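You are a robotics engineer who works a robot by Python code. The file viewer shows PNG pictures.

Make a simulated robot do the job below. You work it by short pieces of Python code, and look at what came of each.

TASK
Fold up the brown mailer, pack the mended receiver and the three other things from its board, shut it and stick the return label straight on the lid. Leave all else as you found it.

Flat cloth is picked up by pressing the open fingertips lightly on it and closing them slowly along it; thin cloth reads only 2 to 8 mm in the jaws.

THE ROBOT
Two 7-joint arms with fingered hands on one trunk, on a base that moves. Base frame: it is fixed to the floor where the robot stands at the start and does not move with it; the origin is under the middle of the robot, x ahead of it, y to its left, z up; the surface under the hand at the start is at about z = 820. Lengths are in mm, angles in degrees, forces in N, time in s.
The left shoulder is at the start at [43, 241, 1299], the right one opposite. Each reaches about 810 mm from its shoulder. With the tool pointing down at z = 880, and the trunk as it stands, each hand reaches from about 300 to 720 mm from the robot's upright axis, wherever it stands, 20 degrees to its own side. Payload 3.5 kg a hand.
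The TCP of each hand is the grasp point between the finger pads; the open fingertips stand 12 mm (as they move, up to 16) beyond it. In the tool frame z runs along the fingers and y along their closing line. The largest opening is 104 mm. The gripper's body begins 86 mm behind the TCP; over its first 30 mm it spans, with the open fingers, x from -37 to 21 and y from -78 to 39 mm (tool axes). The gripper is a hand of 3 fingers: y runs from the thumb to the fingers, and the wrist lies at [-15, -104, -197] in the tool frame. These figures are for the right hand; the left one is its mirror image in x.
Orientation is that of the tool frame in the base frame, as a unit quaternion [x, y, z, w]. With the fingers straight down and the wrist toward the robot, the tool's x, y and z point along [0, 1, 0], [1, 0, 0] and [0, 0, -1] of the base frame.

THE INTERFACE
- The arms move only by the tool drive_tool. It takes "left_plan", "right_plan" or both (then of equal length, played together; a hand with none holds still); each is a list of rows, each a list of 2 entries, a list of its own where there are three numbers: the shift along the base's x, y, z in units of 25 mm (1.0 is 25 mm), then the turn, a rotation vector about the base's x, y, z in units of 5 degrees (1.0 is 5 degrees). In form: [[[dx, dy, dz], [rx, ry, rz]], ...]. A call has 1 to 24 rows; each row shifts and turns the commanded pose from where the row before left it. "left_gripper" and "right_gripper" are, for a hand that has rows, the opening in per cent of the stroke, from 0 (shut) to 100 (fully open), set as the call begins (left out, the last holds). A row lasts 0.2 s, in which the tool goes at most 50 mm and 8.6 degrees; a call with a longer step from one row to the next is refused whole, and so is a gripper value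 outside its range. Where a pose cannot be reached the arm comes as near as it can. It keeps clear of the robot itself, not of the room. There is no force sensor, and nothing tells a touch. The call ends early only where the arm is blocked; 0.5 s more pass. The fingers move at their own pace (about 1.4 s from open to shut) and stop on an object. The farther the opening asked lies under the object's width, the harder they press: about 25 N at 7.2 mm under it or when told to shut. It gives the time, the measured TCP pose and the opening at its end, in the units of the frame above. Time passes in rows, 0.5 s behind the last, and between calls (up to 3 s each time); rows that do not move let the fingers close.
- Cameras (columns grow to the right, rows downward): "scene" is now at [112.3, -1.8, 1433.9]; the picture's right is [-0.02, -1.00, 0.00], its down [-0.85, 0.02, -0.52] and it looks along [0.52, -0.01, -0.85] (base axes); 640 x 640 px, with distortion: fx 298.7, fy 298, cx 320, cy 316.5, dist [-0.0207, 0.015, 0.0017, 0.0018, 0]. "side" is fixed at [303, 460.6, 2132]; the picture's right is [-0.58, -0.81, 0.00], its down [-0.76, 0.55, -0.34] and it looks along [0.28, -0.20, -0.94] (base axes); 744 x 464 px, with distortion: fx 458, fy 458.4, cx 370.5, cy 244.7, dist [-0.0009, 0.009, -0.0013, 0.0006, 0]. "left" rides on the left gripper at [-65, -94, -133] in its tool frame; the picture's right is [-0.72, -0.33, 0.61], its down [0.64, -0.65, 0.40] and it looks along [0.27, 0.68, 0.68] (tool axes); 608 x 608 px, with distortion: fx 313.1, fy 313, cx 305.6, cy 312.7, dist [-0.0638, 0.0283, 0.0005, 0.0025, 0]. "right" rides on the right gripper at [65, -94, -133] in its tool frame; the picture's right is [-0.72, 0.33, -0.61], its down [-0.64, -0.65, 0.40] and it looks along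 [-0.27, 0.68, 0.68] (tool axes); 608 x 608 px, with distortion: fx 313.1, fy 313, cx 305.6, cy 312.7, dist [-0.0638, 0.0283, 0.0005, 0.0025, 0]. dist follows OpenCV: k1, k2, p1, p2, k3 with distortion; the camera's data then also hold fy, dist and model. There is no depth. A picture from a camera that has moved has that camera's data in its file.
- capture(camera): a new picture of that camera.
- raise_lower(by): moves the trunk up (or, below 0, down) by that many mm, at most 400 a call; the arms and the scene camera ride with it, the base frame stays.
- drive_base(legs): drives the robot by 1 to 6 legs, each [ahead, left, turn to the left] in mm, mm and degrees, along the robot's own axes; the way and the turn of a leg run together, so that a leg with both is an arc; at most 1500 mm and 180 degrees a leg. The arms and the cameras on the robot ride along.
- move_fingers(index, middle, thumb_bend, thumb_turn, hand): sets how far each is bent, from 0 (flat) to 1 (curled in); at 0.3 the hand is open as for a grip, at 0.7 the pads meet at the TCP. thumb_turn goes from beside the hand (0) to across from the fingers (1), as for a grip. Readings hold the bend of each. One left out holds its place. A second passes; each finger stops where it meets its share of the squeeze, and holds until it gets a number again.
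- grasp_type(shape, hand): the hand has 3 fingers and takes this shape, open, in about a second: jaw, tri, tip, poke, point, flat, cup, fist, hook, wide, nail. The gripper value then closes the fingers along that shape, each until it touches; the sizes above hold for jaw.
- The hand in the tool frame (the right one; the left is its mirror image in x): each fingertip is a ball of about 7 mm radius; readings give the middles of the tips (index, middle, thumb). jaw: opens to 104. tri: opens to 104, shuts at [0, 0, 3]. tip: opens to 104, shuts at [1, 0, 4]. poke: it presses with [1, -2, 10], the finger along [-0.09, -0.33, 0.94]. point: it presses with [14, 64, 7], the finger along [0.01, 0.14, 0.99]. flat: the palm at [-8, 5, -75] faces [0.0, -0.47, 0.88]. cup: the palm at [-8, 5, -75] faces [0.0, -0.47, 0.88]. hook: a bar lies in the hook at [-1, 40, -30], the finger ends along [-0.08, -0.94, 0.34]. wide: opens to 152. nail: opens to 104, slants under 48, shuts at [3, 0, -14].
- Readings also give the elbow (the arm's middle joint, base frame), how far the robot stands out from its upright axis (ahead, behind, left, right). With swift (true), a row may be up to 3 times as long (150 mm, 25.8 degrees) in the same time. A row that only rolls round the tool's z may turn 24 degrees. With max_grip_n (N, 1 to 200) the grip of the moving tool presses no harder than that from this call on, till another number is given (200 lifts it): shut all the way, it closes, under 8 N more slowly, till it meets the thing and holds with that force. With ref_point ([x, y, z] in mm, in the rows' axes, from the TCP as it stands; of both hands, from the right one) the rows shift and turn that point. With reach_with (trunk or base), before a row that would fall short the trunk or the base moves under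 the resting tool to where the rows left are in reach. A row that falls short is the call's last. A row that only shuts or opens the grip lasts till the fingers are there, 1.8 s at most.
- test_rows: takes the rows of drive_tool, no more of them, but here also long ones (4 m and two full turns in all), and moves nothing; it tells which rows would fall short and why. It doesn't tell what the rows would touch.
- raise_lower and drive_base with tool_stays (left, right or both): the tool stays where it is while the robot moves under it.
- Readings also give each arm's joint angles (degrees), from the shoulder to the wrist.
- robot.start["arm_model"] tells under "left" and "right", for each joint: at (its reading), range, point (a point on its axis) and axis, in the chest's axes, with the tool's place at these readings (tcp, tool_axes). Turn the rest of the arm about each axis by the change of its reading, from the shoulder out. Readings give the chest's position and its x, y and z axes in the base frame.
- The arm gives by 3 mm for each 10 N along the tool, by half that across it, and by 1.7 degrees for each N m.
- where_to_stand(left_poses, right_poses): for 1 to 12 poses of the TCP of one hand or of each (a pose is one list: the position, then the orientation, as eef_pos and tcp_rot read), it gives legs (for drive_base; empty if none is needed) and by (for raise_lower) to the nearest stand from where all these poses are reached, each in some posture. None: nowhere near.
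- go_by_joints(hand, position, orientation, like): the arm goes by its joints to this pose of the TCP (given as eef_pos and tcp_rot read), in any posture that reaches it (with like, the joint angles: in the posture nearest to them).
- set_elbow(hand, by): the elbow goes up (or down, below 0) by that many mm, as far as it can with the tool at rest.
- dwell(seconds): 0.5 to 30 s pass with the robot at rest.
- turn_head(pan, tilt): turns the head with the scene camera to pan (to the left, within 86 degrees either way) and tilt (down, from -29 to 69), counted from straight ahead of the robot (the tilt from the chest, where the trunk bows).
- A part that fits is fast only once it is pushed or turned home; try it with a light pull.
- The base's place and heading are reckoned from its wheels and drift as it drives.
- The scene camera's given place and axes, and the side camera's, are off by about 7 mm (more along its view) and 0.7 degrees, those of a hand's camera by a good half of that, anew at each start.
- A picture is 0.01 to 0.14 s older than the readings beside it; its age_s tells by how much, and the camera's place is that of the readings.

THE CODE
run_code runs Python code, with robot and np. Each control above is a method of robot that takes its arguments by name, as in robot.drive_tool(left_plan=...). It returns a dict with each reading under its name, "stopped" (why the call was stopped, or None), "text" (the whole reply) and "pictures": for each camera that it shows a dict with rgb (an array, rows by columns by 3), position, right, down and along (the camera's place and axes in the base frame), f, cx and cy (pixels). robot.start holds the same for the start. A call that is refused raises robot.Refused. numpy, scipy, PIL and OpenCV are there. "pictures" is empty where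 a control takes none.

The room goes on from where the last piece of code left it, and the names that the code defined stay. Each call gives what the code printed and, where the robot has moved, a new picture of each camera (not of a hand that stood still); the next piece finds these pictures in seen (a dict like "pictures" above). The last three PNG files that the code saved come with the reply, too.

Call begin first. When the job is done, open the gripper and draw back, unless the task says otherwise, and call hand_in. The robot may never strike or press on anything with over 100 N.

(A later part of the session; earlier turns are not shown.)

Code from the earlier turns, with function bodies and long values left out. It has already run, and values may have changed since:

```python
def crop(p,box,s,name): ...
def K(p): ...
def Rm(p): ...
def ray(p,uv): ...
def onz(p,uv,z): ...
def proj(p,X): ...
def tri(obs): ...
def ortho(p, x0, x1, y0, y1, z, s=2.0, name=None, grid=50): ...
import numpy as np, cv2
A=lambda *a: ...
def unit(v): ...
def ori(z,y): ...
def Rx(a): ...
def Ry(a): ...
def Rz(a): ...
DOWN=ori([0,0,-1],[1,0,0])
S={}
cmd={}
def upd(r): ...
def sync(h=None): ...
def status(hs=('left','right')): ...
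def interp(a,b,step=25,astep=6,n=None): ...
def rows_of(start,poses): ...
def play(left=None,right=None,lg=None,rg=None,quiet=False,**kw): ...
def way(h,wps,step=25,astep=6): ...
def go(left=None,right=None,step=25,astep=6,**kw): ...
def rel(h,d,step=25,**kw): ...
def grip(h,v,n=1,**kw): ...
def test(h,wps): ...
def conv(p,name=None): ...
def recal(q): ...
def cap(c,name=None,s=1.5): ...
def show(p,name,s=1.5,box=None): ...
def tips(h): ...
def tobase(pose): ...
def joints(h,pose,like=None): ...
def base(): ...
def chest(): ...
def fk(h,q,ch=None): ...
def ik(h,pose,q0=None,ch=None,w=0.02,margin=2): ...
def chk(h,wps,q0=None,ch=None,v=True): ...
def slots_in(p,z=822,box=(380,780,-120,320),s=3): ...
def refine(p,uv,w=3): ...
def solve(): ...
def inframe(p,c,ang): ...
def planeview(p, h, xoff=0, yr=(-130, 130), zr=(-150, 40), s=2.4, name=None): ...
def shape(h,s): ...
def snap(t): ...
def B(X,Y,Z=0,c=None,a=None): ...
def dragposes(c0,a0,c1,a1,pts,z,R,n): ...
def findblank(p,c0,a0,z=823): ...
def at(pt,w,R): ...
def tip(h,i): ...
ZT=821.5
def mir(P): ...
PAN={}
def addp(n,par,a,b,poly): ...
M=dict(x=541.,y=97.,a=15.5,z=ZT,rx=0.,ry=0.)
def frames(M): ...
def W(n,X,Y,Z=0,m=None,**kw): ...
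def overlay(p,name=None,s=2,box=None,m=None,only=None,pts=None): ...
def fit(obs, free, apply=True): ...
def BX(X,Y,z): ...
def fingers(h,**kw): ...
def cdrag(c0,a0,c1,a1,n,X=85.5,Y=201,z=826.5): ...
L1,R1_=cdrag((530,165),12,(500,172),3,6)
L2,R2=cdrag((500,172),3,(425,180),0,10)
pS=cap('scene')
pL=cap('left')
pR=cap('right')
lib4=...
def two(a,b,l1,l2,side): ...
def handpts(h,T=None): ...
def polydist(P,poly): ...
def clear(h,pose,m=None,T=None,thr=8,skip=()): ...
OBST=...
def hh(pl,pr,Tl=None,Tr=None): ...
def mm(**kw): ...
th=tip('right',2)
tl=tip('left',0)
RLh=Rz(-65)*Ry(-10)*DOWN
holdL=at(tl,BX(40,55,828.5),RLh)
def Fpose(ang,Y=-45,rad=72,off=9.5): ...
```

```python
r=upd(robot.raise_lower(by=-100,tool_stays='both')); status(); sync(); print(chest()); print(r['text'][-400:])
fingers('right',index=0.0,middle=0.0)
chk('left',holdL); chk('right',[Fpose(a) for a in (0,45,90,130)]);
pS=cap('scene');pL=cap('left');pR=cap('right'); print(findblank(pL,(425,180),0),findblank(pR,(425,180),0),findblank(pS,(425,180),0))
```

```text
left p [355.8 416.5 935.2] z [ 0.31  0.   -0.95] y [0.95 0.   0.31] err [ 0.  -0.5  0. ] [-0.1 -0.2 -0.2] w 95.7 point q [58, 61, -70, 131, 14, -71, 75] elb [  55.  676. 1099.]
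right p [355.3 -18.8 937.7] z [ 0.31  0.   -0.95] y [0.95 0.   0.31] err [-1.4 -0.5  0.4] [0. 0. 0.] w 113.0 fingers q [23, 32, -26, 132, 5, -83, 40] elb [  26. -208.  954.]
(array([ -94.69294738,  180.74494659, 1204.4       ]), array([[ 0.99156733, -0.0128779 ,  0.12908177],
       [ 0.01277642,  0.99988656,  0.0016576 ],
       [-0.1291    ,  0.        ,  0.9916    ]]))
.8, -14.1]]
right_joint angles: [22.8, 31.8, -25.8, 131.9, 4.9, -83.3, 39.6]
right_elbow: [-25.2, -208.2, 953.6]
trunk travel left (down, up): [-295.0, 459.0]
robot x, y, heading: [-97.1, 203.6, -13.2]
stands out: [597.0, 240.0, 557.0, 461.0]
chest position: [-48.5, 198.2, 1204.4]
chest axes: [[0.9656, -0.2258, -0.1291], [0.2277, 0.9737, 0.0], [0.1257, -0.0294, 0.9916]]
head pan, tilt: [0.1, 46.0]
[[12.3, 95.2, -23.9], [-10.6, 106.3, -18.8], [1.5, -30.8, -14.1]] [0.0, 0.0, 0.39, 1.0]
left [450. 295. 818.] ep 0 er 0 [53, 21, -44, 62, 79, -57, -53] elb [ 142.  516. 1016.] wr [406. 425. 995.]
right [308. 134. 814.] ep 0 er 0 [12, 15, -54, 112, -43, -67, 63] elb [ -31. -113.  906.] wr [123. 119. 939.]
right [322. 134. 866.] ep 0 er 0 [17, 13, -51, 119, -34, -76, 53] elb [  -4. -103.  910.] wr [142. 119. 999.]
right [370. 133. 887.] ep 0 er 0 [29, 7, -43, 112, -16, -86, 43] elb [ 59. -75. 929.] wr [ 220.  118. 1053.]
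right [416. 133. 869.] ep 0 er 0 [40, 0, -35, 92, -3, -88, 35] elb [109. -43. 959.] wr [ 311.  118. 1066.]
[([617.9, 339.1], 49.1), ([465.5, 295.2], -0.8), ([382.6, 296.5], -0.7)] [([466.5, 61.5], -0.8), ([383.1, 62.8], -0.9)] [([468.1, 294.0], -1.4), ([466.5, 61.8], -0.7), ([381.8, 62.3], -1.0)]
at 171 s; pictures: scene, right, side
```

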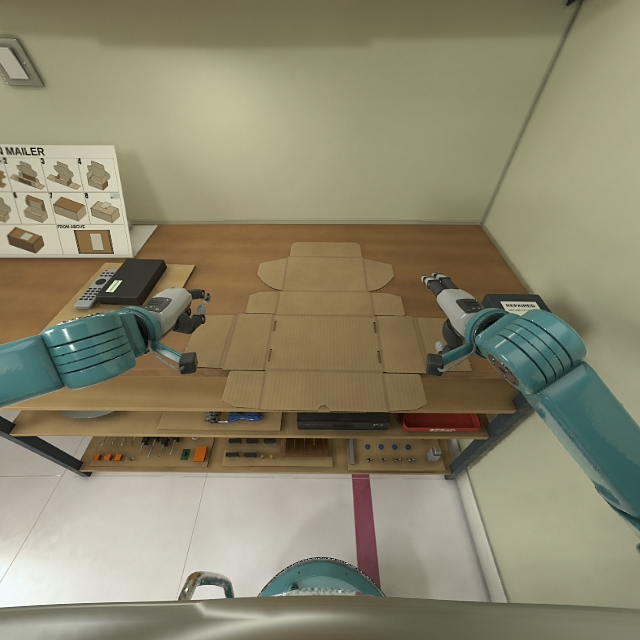

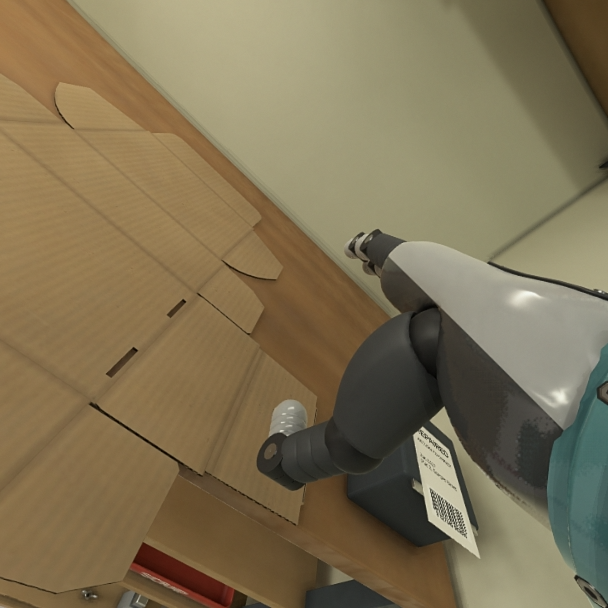

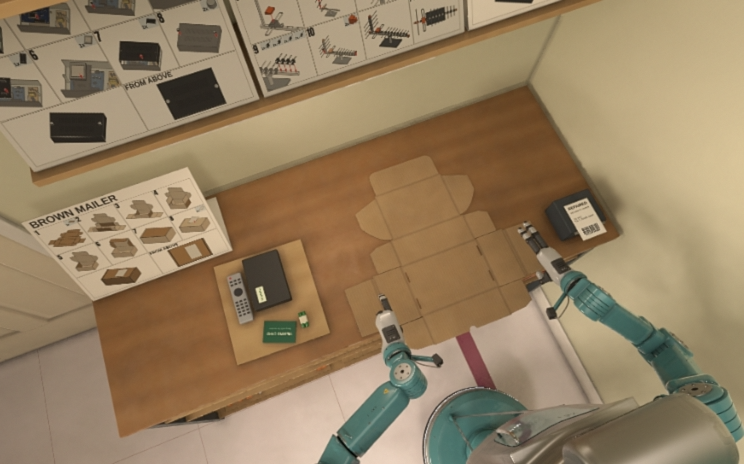

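```python
def up(p,d): return (p[0]+(A(0,0,d) if np.isscalar(d) else A(d)),p[1])
tl=tip('left',0); holdL=at(tl,BX(40,55,828),RLh)
pre=up(Fpose(0),(-32,0,-6))
print(test('right',[up(pre,100),pre,up(Fpose(0),-6)]+[Fpose(a) for a in (20,45,70,90)]))
go(left=[up(holdL,70),up(holdL,12)],step=25)
go(left=holdL,step=4); print(tips('left').round(1))
go(right=[up(pre,100),pre],step=25)
go(right=up(Fpose(0),-6),step=10)
```

```text
every row is in reach
right fingertips at the last pose, as now bent (base frame): [[479.0, 32.0, 935.0], [484.0, 7.0, 933.0], [359.0, 50.0, 894.0]]
left p [452.7 294.1 830. ] z [ 0.07 -0.16 -0.98] y [ 0.42 -0.89  0.18] err [ 2.3 -0.8  0.2] [-0.2  0.   0.2] w 95.7 point q [71, 30, -80, 64, 107, -40, -52] elb [ 167.  551. 1079.]
left p [451.4 294.  818.3] z [ 0.07 -0.16 -0.98] y [ 0.42 -0.89  0.18] err [ 0.9 -0.8  0.5] [-0.2  0.   0.2] w 95.7 point q [69, 29, -80, 63, 107, -40, -54] elb [ 167.  546. 1072.]
[[466.2 232.9 828.6]
 [453.3 314.4 873.7]
 [447.5 263.1 850.3]]
right p [276.9 133.1 812.1] z [ 0.47 -0.   -0.88] y [ 0.88 -0.    0.47] err [ 1.4 -0.7  4.1] [ 0.   0.2 -0.2] w 113.0 fingers q [9, 17, -58, 116, -47, -71, 66] elb [ -46. -124.  903.]
right p [308.5 133.4 809.1] z [ 0.47 -0.   -0.88] y [ 0.88 -0.    0.47] err [ 1.  -0.4  1.1] [ 0.   0.2 -0.2] w 113.0 fingers q [13, 15, -55, 112, -43, -68, 65] elb [ -26. -116.  905.]
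at 180 s; pictures: scene, right, left, side
```

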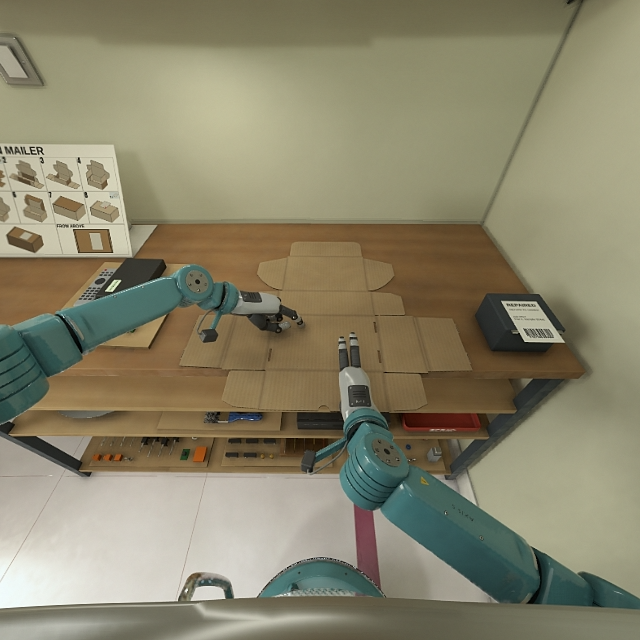

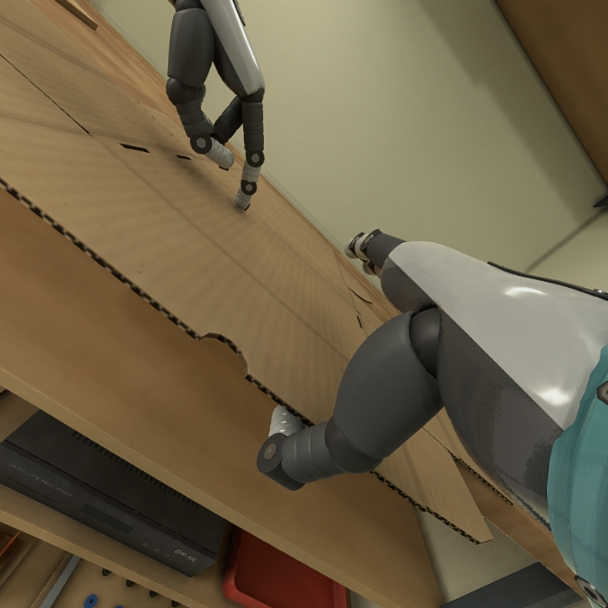

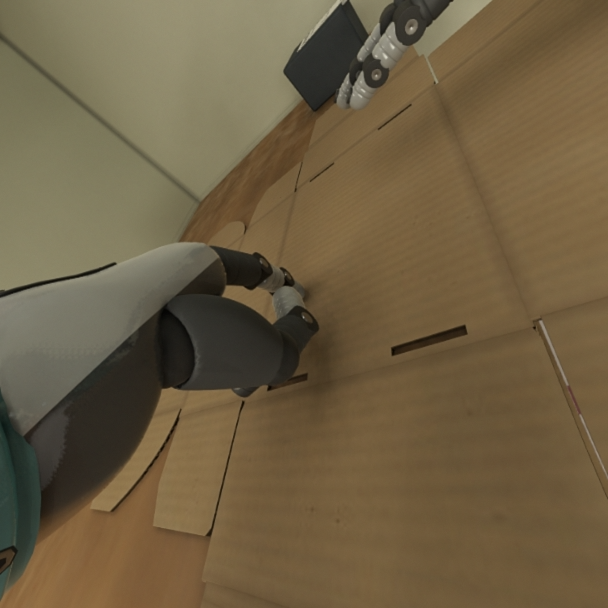

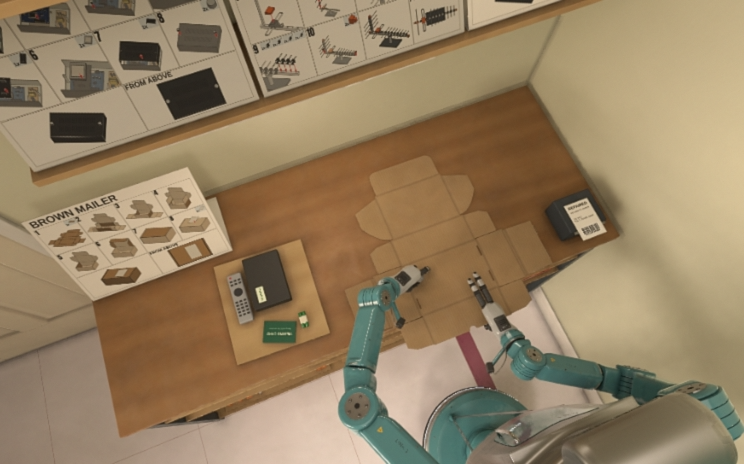

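```python
holdL=up(holdL,-2.5); go(left=holdL,step=3); print(tips('left').round(1))
play(right=[Fpose(a) for a in np.arange(0,51,5)])
pS=cap('scene');pL=cap('left');pR=cap('right'); M['F']=50
overlay(pR,'a.png',1.6); overlay(pS,'b.png',4,(170,220,480,440))
```

```text
left p [452.2 295.2 816.3] z [ 0.08 -0.16 -0.98] y [ 0.42 -0.89  0.18] err [1.8 0.3 1. ] [-0.2 -0.1  0.2] w 0.0 point q [69, 29, -79, 62, 108, -40, -54] elb [ 169.  543. 1073.]
[[467.  232.7 828.3]
 [454.  315.6 871.7]
 [448.3 264.3 848.3]]
right p [325.1 133.4 870.7] z [ 0.43 -0.   -0.9 ] y [0.9  0.01 0.43] err [-1.  -0.3 -0.4] [-0.2 -0.1  0.3] w 114.4 fingers q [19, 13, -52, 119, -32, -78, 53] elb [   8. -106.  909.]
at 183 s; pictures: scene, right, left, side, a.png, b.png
```

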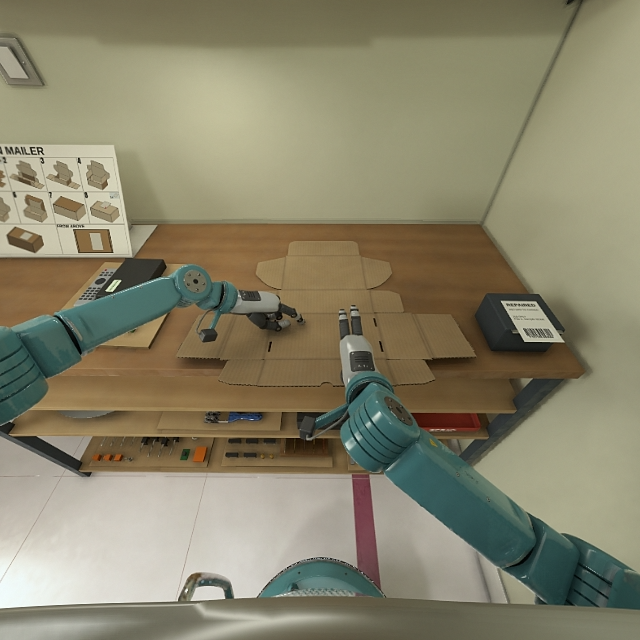

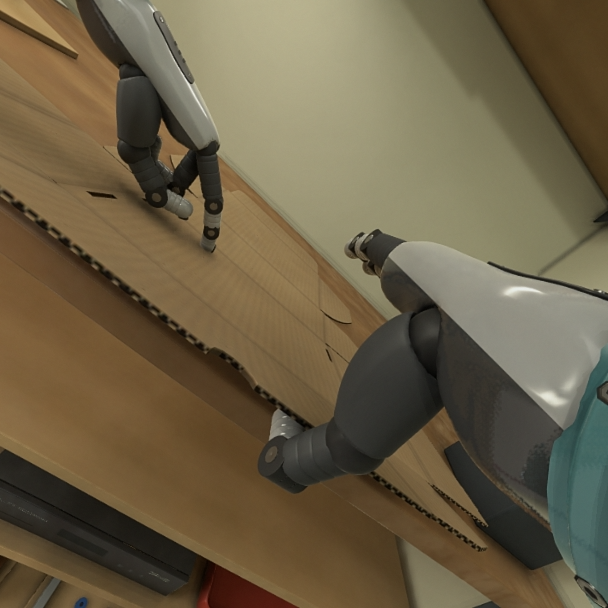

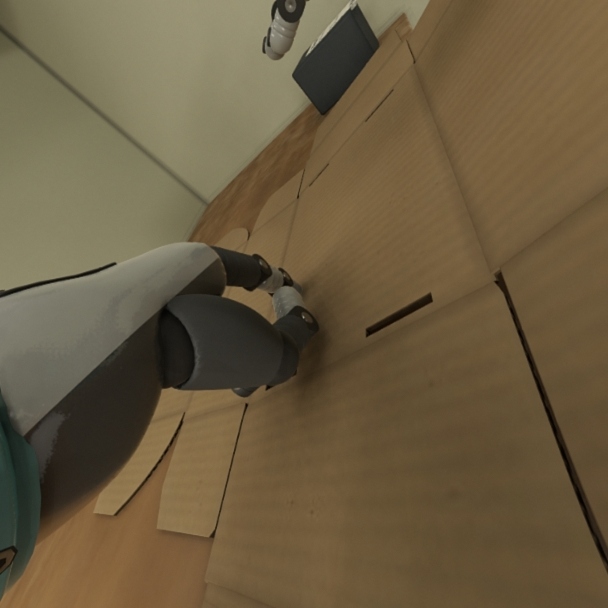

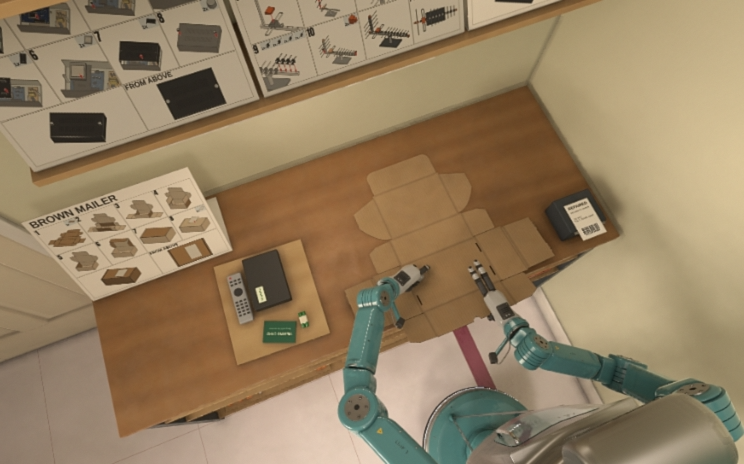

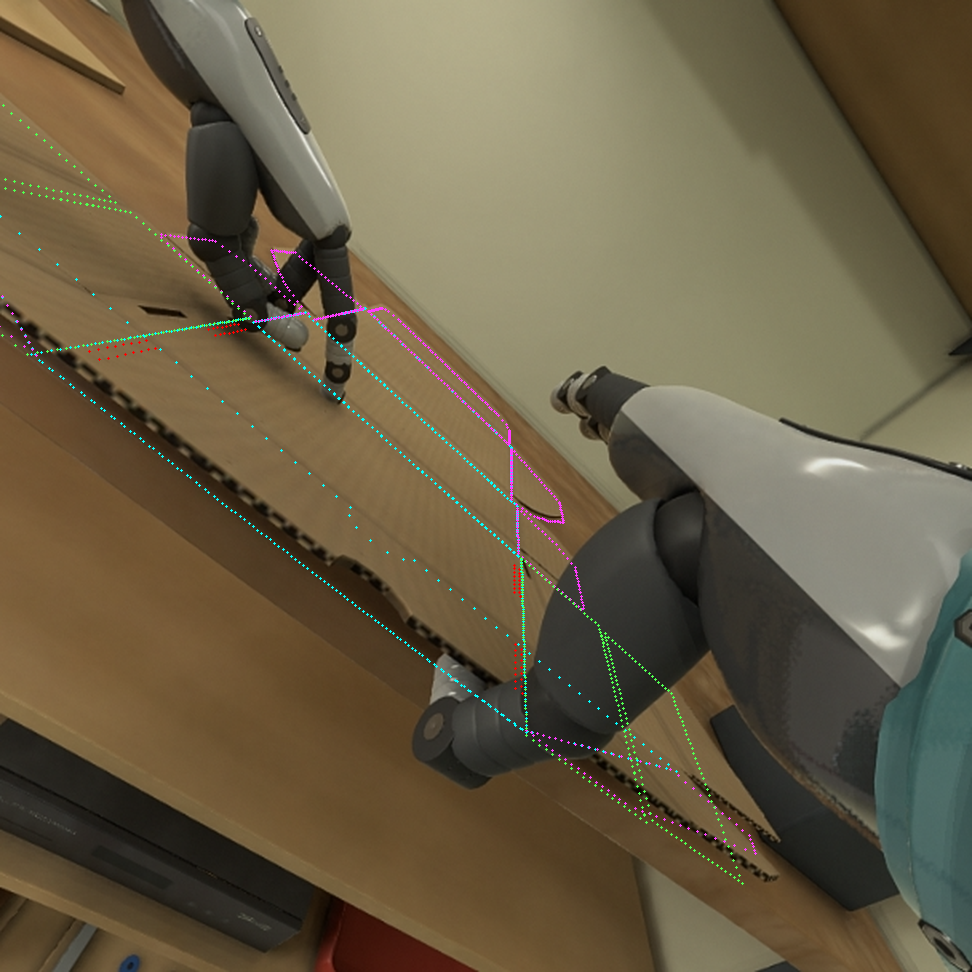

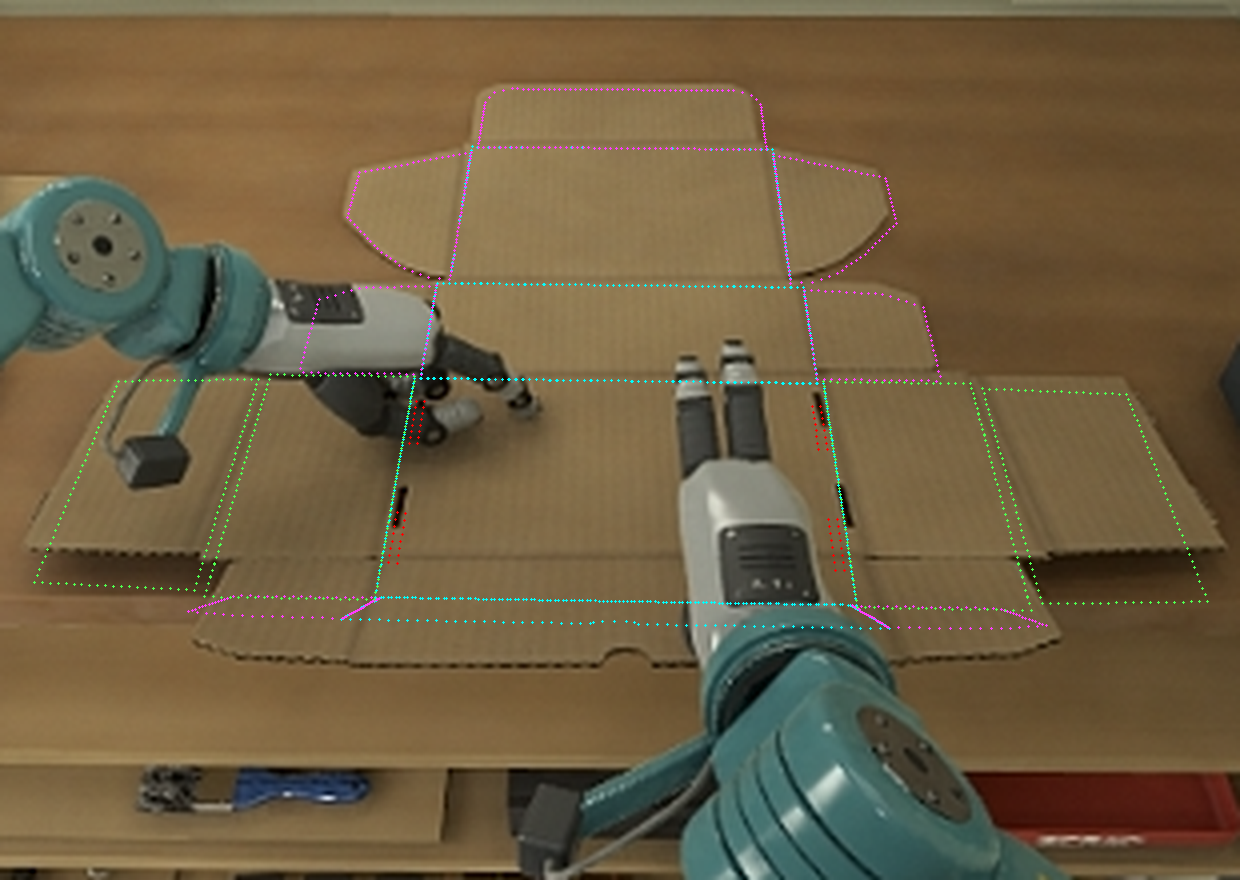

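```python
def U(uv,s,box): return A(uv)/s+A(box[:2])-.5
bx=(170,220,480,440)
obs=[(pS,'F',(-166.5,120),U((349,663),4,bx)),(pS,'F',(-166.5,10.5),U((603,662),4,bx)),(pS,'Ir',(-73,-302.5),U((1224,546),4,bx)),(pS,'Il',(-73,302.5),U((26,547),4,bx)),(pS,'Ir',(73,-302.5),U((1126,378),4,bx)),
(pS,'base',(-41.5,116.6),U((401,507),4,bx)),(pS,'base',(-41.5,-116.6),U((846,506),4,bx)),(pS,'base',(41.5,-116.6),U((820,408),4,bx)),(pS,'Wl',(286,190),U((350,170),4,bx)),(pS,'Wr',(286,-190),U((880,172),4,bx)),
(pR,'F',(-166.5,10.5),U((333,560),1.6,(0,0))),(pR,'F',(-166.5,-10.5),U((408,622),1.6,(0,0))),(pR,'base',(-41.5,116.6),U((162,311),1.6,(0,0))),
(pL,'base',(-41.5,116.6),(398,314)),(pL,'base',(-80,123),(496,278)),(pL,'eKl',(148,194),(158,528))]
fit(obs,['x','y','z','a','ry','rx','F','K'])
overlay(pR,'a.png',1.6); overlay(pS,'b.png',4,bx); show(pR,'c.png',6,(130,140,290,300))
```

```text
{'x': 434.7, 'y': 177.4, 'z': 833.7, 'a': 0.7, 'ry': 11.1, 'rx': -0.1, 'F': 11.6, 'K': 10.8} res [[-0.1, -1.2], [-0.6, -1.0], [-0.7, -0.9], [0.1, -0.5], [-1.7, 0.0], [-0.4, -0.9], [-0.8, -0.9], [-0.2, 0.3], [1.4, 0.9], [-0.9, -0.1], [0.1, 1.9], [-2.9, -3.8], [1.1, 4.5], [-1.4, 0.8], [1.6, -2.9], [-0.7, -0.2]]
at 183 s; pictures: a.png, b.png, c.png
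```

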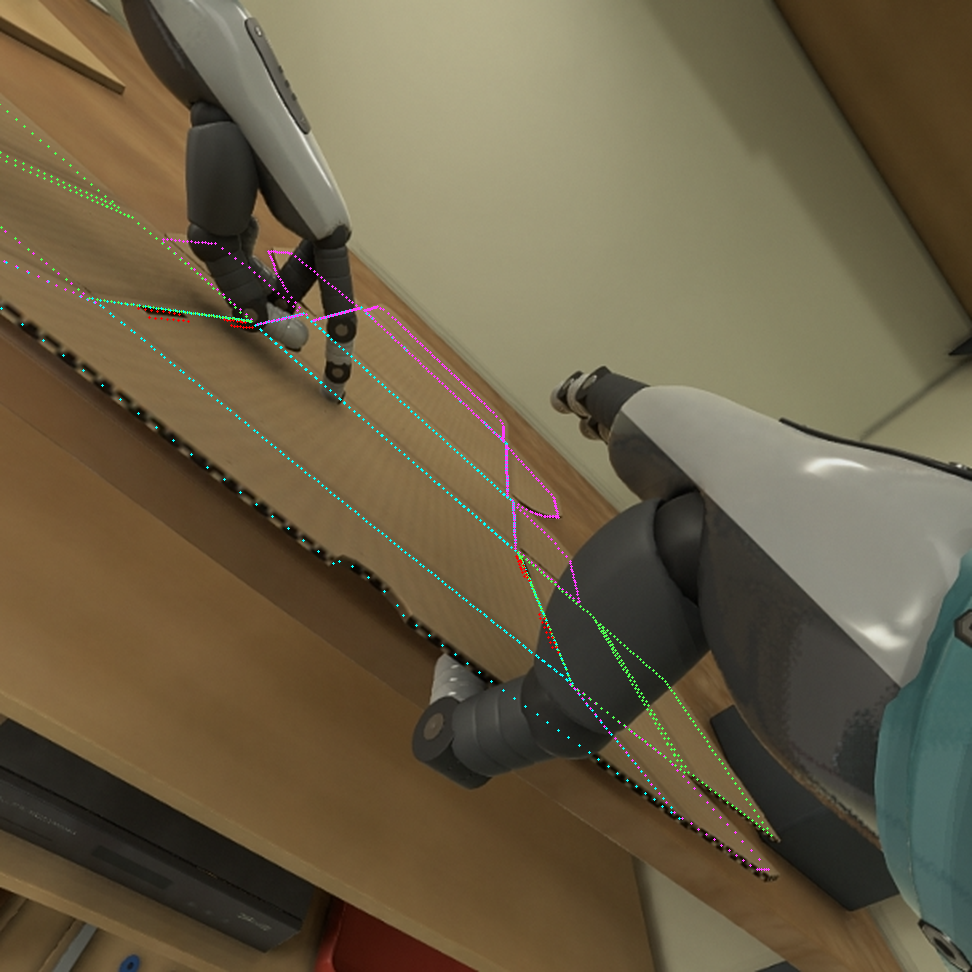

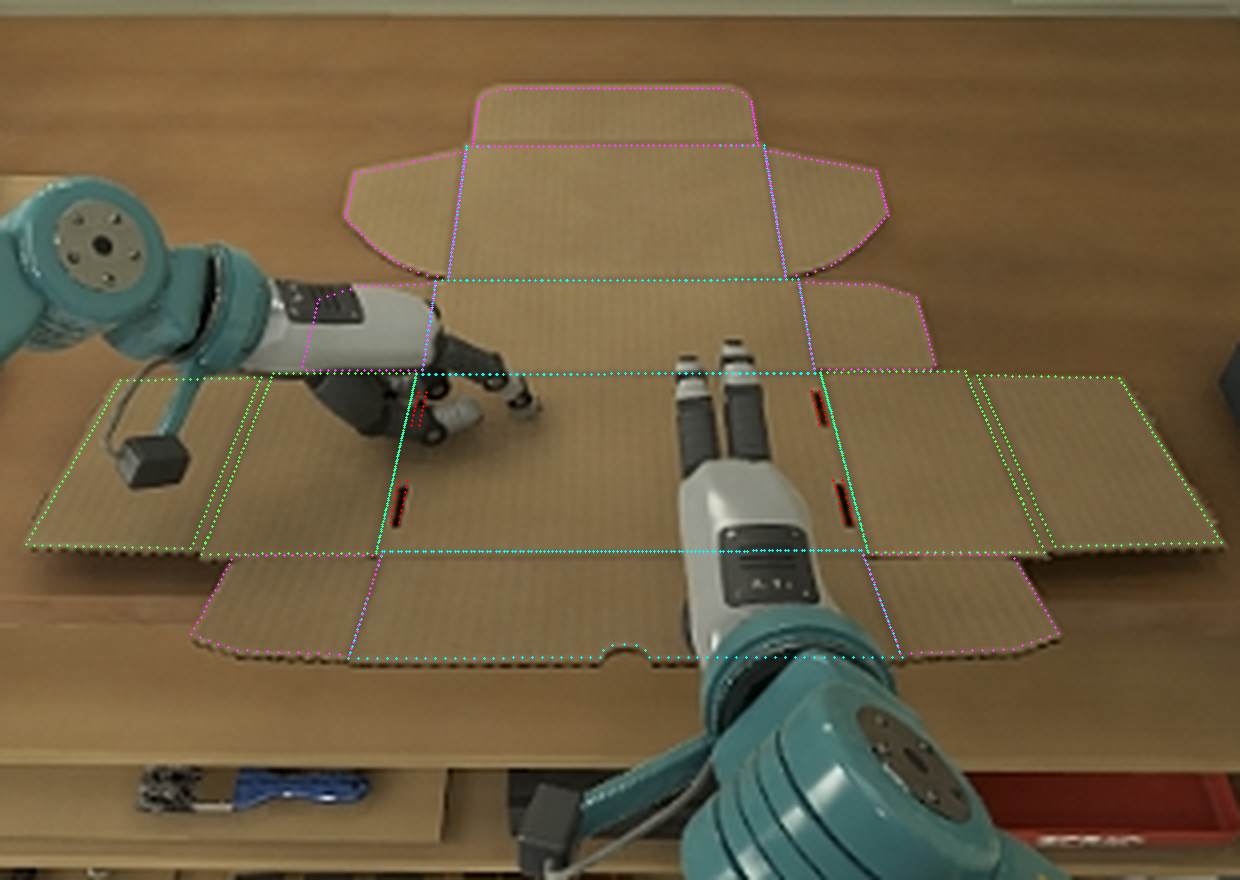

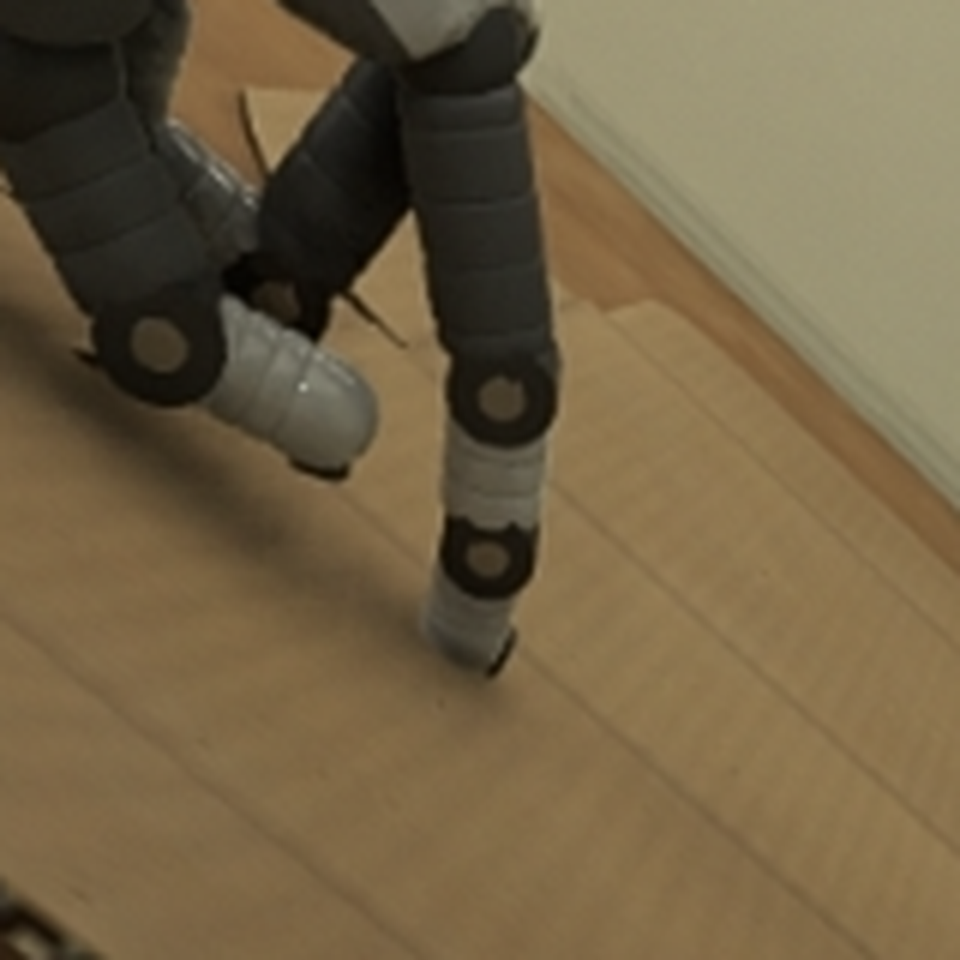

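```python
M.update(x=424.6,y=179,a=-0.5,z=ZT,ry=0,rx=0,K=0,F=0)
play(right=[Fpose(a) for a in np.arange(45,-1,-7.5)]+[up(Fpose(0),-8)],quiet=True)
go(left=up(holdL,30))
pS=cap('scene');pL=cap('left');pR=cap('right'); print(findblank(pL,(425,180),0),findblank(pR,(425,180),0),findblank(pS,(425,180),0))
overlay(pR,'a.png',1.6); overlay(pS,'b.png',4,bx)
```

```text
left p [449.5 294.2 846.1] z [ 0.07 -0.16 -0.99] y [ 0.42 -0.89  0.17] err [-0.9 -0.7  0.8] [ 0.1 -0.   0.1] w 0.1 point q [72, 32, -80, 68, 105, -41, -48] elb [ 167.  560. 1089.]
[([464.8, 67.0], 0.0), ([464.7, 296.8], -0.2), ([383.7, 297.0], -0.1), ([383.0, 66.5], 0.3)] [([460.4, 293.0], -0.5), ([459.4, 65.0], -2.4), ([378.2, 293.5], -0.4), ([252.6, 245.5], -89.4)] [([465.5, 62.6], -0.2), ([382.1, 294.8], -0.7), ([382.5, 62.5], -0.5), ([254.8, 264.9], 89.9)]
at 186 s; pictures: scene, right, left, side, a.png, b.png
```

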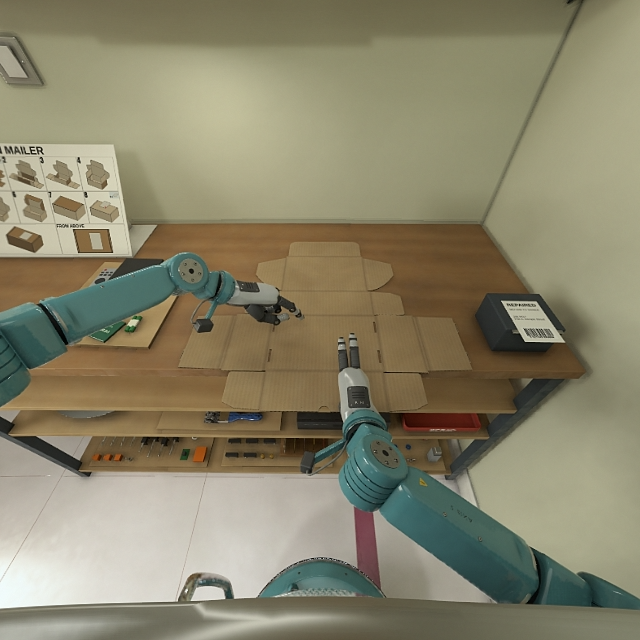

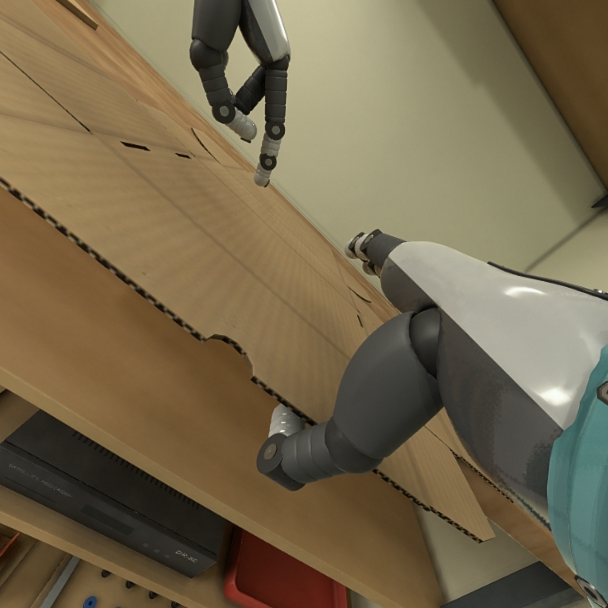

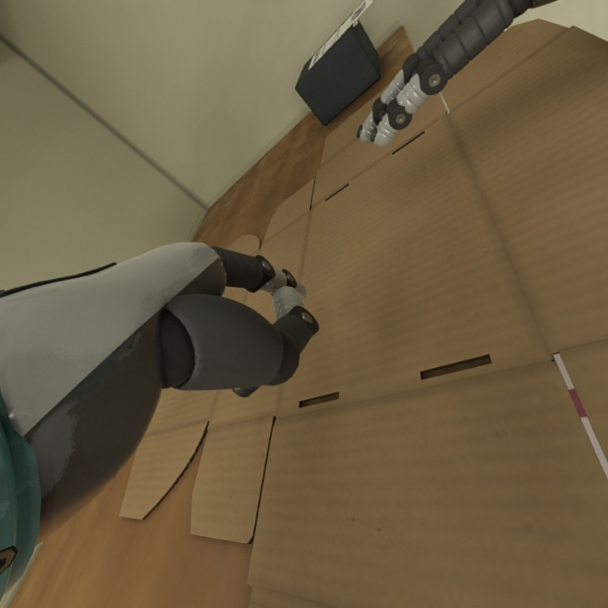

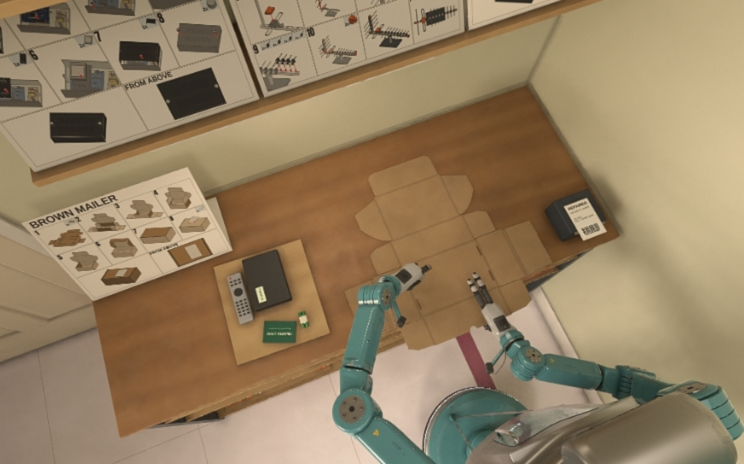

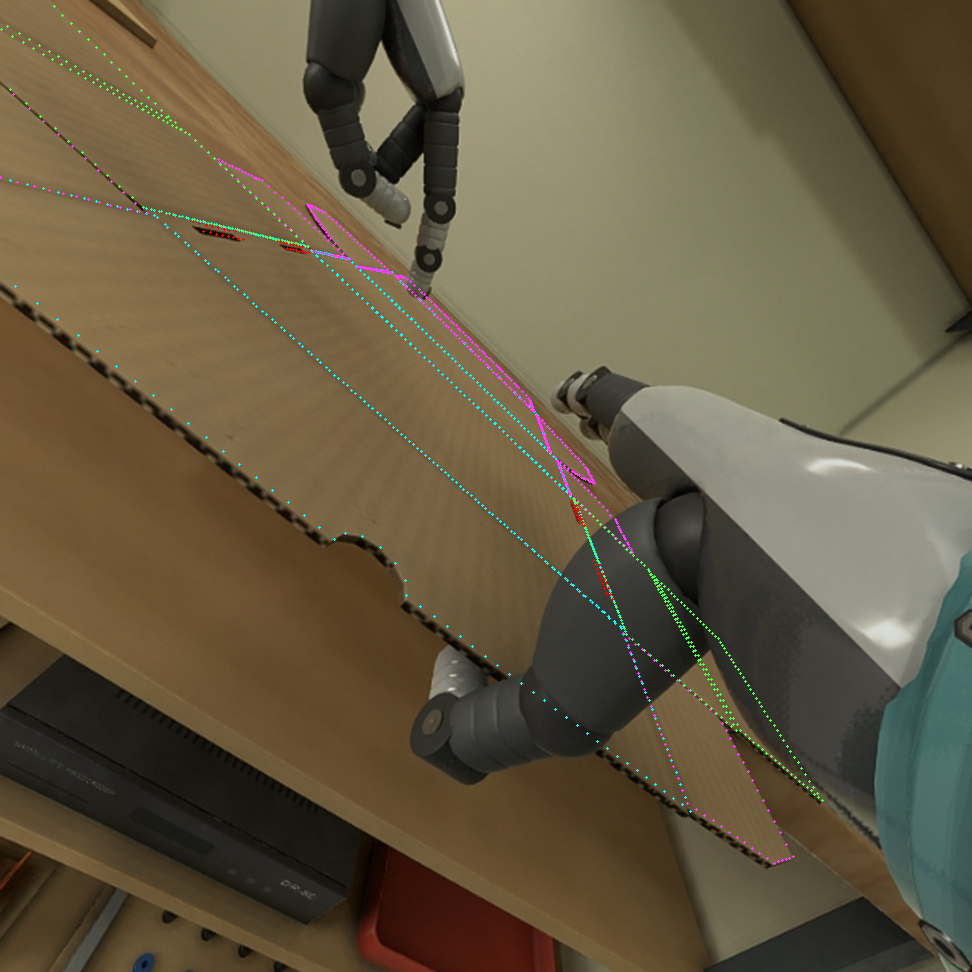

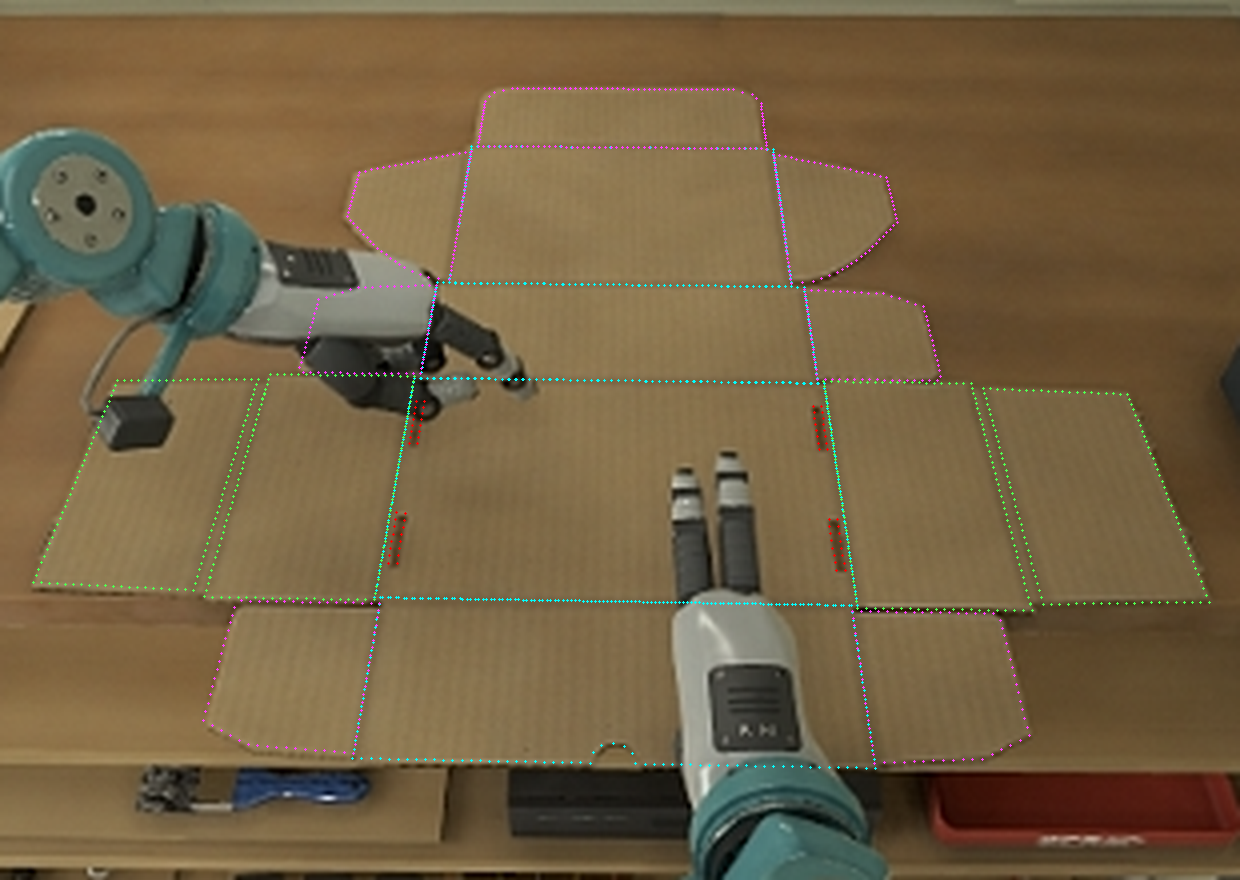

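```python
tl=tip('left',0)
for X,yaw,lean in ((-40,-85,0),(-40,-80,15),(-35,-80,25),(-25,-80,25)):
    R=Ry(lean)*Rz(yaw)*Ry(-10)*DOWN
    p=at(tl,BX(X,25,827),R); print(X,yaw,lean); chk('left',p)
    for a in (90,105,120): print('  ',a,clear('left',p,mm(F=a),skip=('base',)),hh(p,Fpose(a)))
```

```text
-40 -85 0
left [393. 266. 816.] ep 0 er 0 [68, 29, -78, 67, 111, -51, -68] elb [ 165.  544. 1064.] wr [396. 403. 992.]
   90 {'table:index': 0} (84, 'indexP', 'thumb')
   105 {'F:indexP': 5, 'F:thumbB': 0, 'F:palm': -1, 'eFl:thumbB': -1, 'eFl:palm': 4, 'table:index': 0} (76, 'indexP', 'thumb')
   120 {'F:indexP': -10, 'F:index': 0, 'F:middleP': 5, 'F:thumbB': -14, 'F:thumbP': -7, 'F:thumb': 6, 'F:palm': -8, 'eFl:thumbB': -14, 'eFl:thumbP': 1, 'eFl:palm': 5, 'table:index': 0} (70, 'indexP', 'thumb')
-40 -80 15
left [384. 266. 816.] ep 0 er 0 [69, 23, -77, 55, 116, -61, -61] elb [ 178.  518. 1067.] wr [421. 404. 988.]
   90 {'table:index': 0} (89, 'index', 'thumb')
   105 {'table:index': 0} (80, 'indexP', 'thumb')
   120 {'F:indexP': -3, 'F:thumbB': -11, 'F:thumbP': -3, 'F:thumb': 4, 'F:palm': -4, 'eFl:thumbB': -11, 'eFl:thumbP': 4, 'eFl:palm': 6, 'table:index': 0} (72, 'index', 'thumb')
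-35 -80 25
left [388. 266. 816.] ep 0 er 0 [71, 12, -74, 31, 118, -75, -66] elb [ 195.  459. 1072.] wr [454. 404. 980.]
   90 {'table:index': 0} (95, 'indexP', 'index')
   105 {'table:index': 0} (85, 'index', 'thumb')
   120 {'F:thumbB': 4, 'eFl:thumbB': 4, 'table:index': 0} (76, 'index', 'thumb')
-25 -80 25
left [398. 266. 816.] ep 1 er 0 [74, 3, -72, 13, 117, -80, -74] elb [ 203.  415. 1084.] wr [463. 404. 980.]
   90 {'table:index': 0} (91, 'indexP', 'index')
   105 {'table:index': 0} (90, 'index', 'thumb')
   120 {'table:index': 0} (80, 'index', 'thumb')
at 186 s; pictures: none, as the robot has not moved
```

```python
RLh=Ry(20)*Rz(-80)*Ry(-10)*DOWN
holdL=at(tl,BX(-36,25,826.5),RLh)
go(left=[up(holdL,30),up(holdL,10)],step=15); go(left=holdL,step=4); print(tips('left').round(1))
play(right=[Fpose(a) for a in np.arange(0,46,5)])
pR=cap('right'); overlay(pR,'c.png',1.6,m=mm(F=45))
play(right=[Fpose(a) for a in np.arange(50,96,5)])
pS=cap('scene');pL=cap('left');pR=cap('right'); M['F']=95
overlay(pR,'a.png',1.6); overlay(pS,'b.png',4,bx)
```

```text
left p [385.9 266.2 825.6] z [-0.31 -0.17 -0.93] y [ 0.22 -0.97  0.11] err [-1.7  0.1  0.1] [-0.2  0.2  0.1] w 0.1 point q [72, 20, -79, 47, 120, -67, -62] elb [ 190.  499. 1076.]
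left p [387.3 266.7 816.7] z [-0.31 -0.17 -0.93] y [ 0.22 -0.97  0.11] err [-0.3  0.7  1.2] [-0.1  0.1  0.2] w 0.1 point q [71, 18, -78, 44, 120, -67, -64] elb [ 185.  495. 1070.]
[[388.3 203.3 828.3]
 [412.9 286.  866.3]
 [387.2 237.8 850.8]]
right p [323.  134.2 865.6] z [ 0.44  0.   -0.9 ] y [0.9  0.   0.44] err [ 1.1  0.5 -0.8] [-0.1 -0.2  0.2] w 114.5 fingers q [18, 14, -52, 119, -34, -77, 54] elb [   5. -108.  910.]
right p [376.4 134.6 887.7] z [ 0.22  0.   -0.97] y [0.97 0.   0.22] err [0.8 1.3 0.7] [ 0.  -0.3  0.1] w 114.2 fingers q [36, 11, -48, 110, -9, -89, 49] elb [ 87. -93. 946.]
at 194 s; pictures: scene, right, left, side, c.png, a.png, b.png
```

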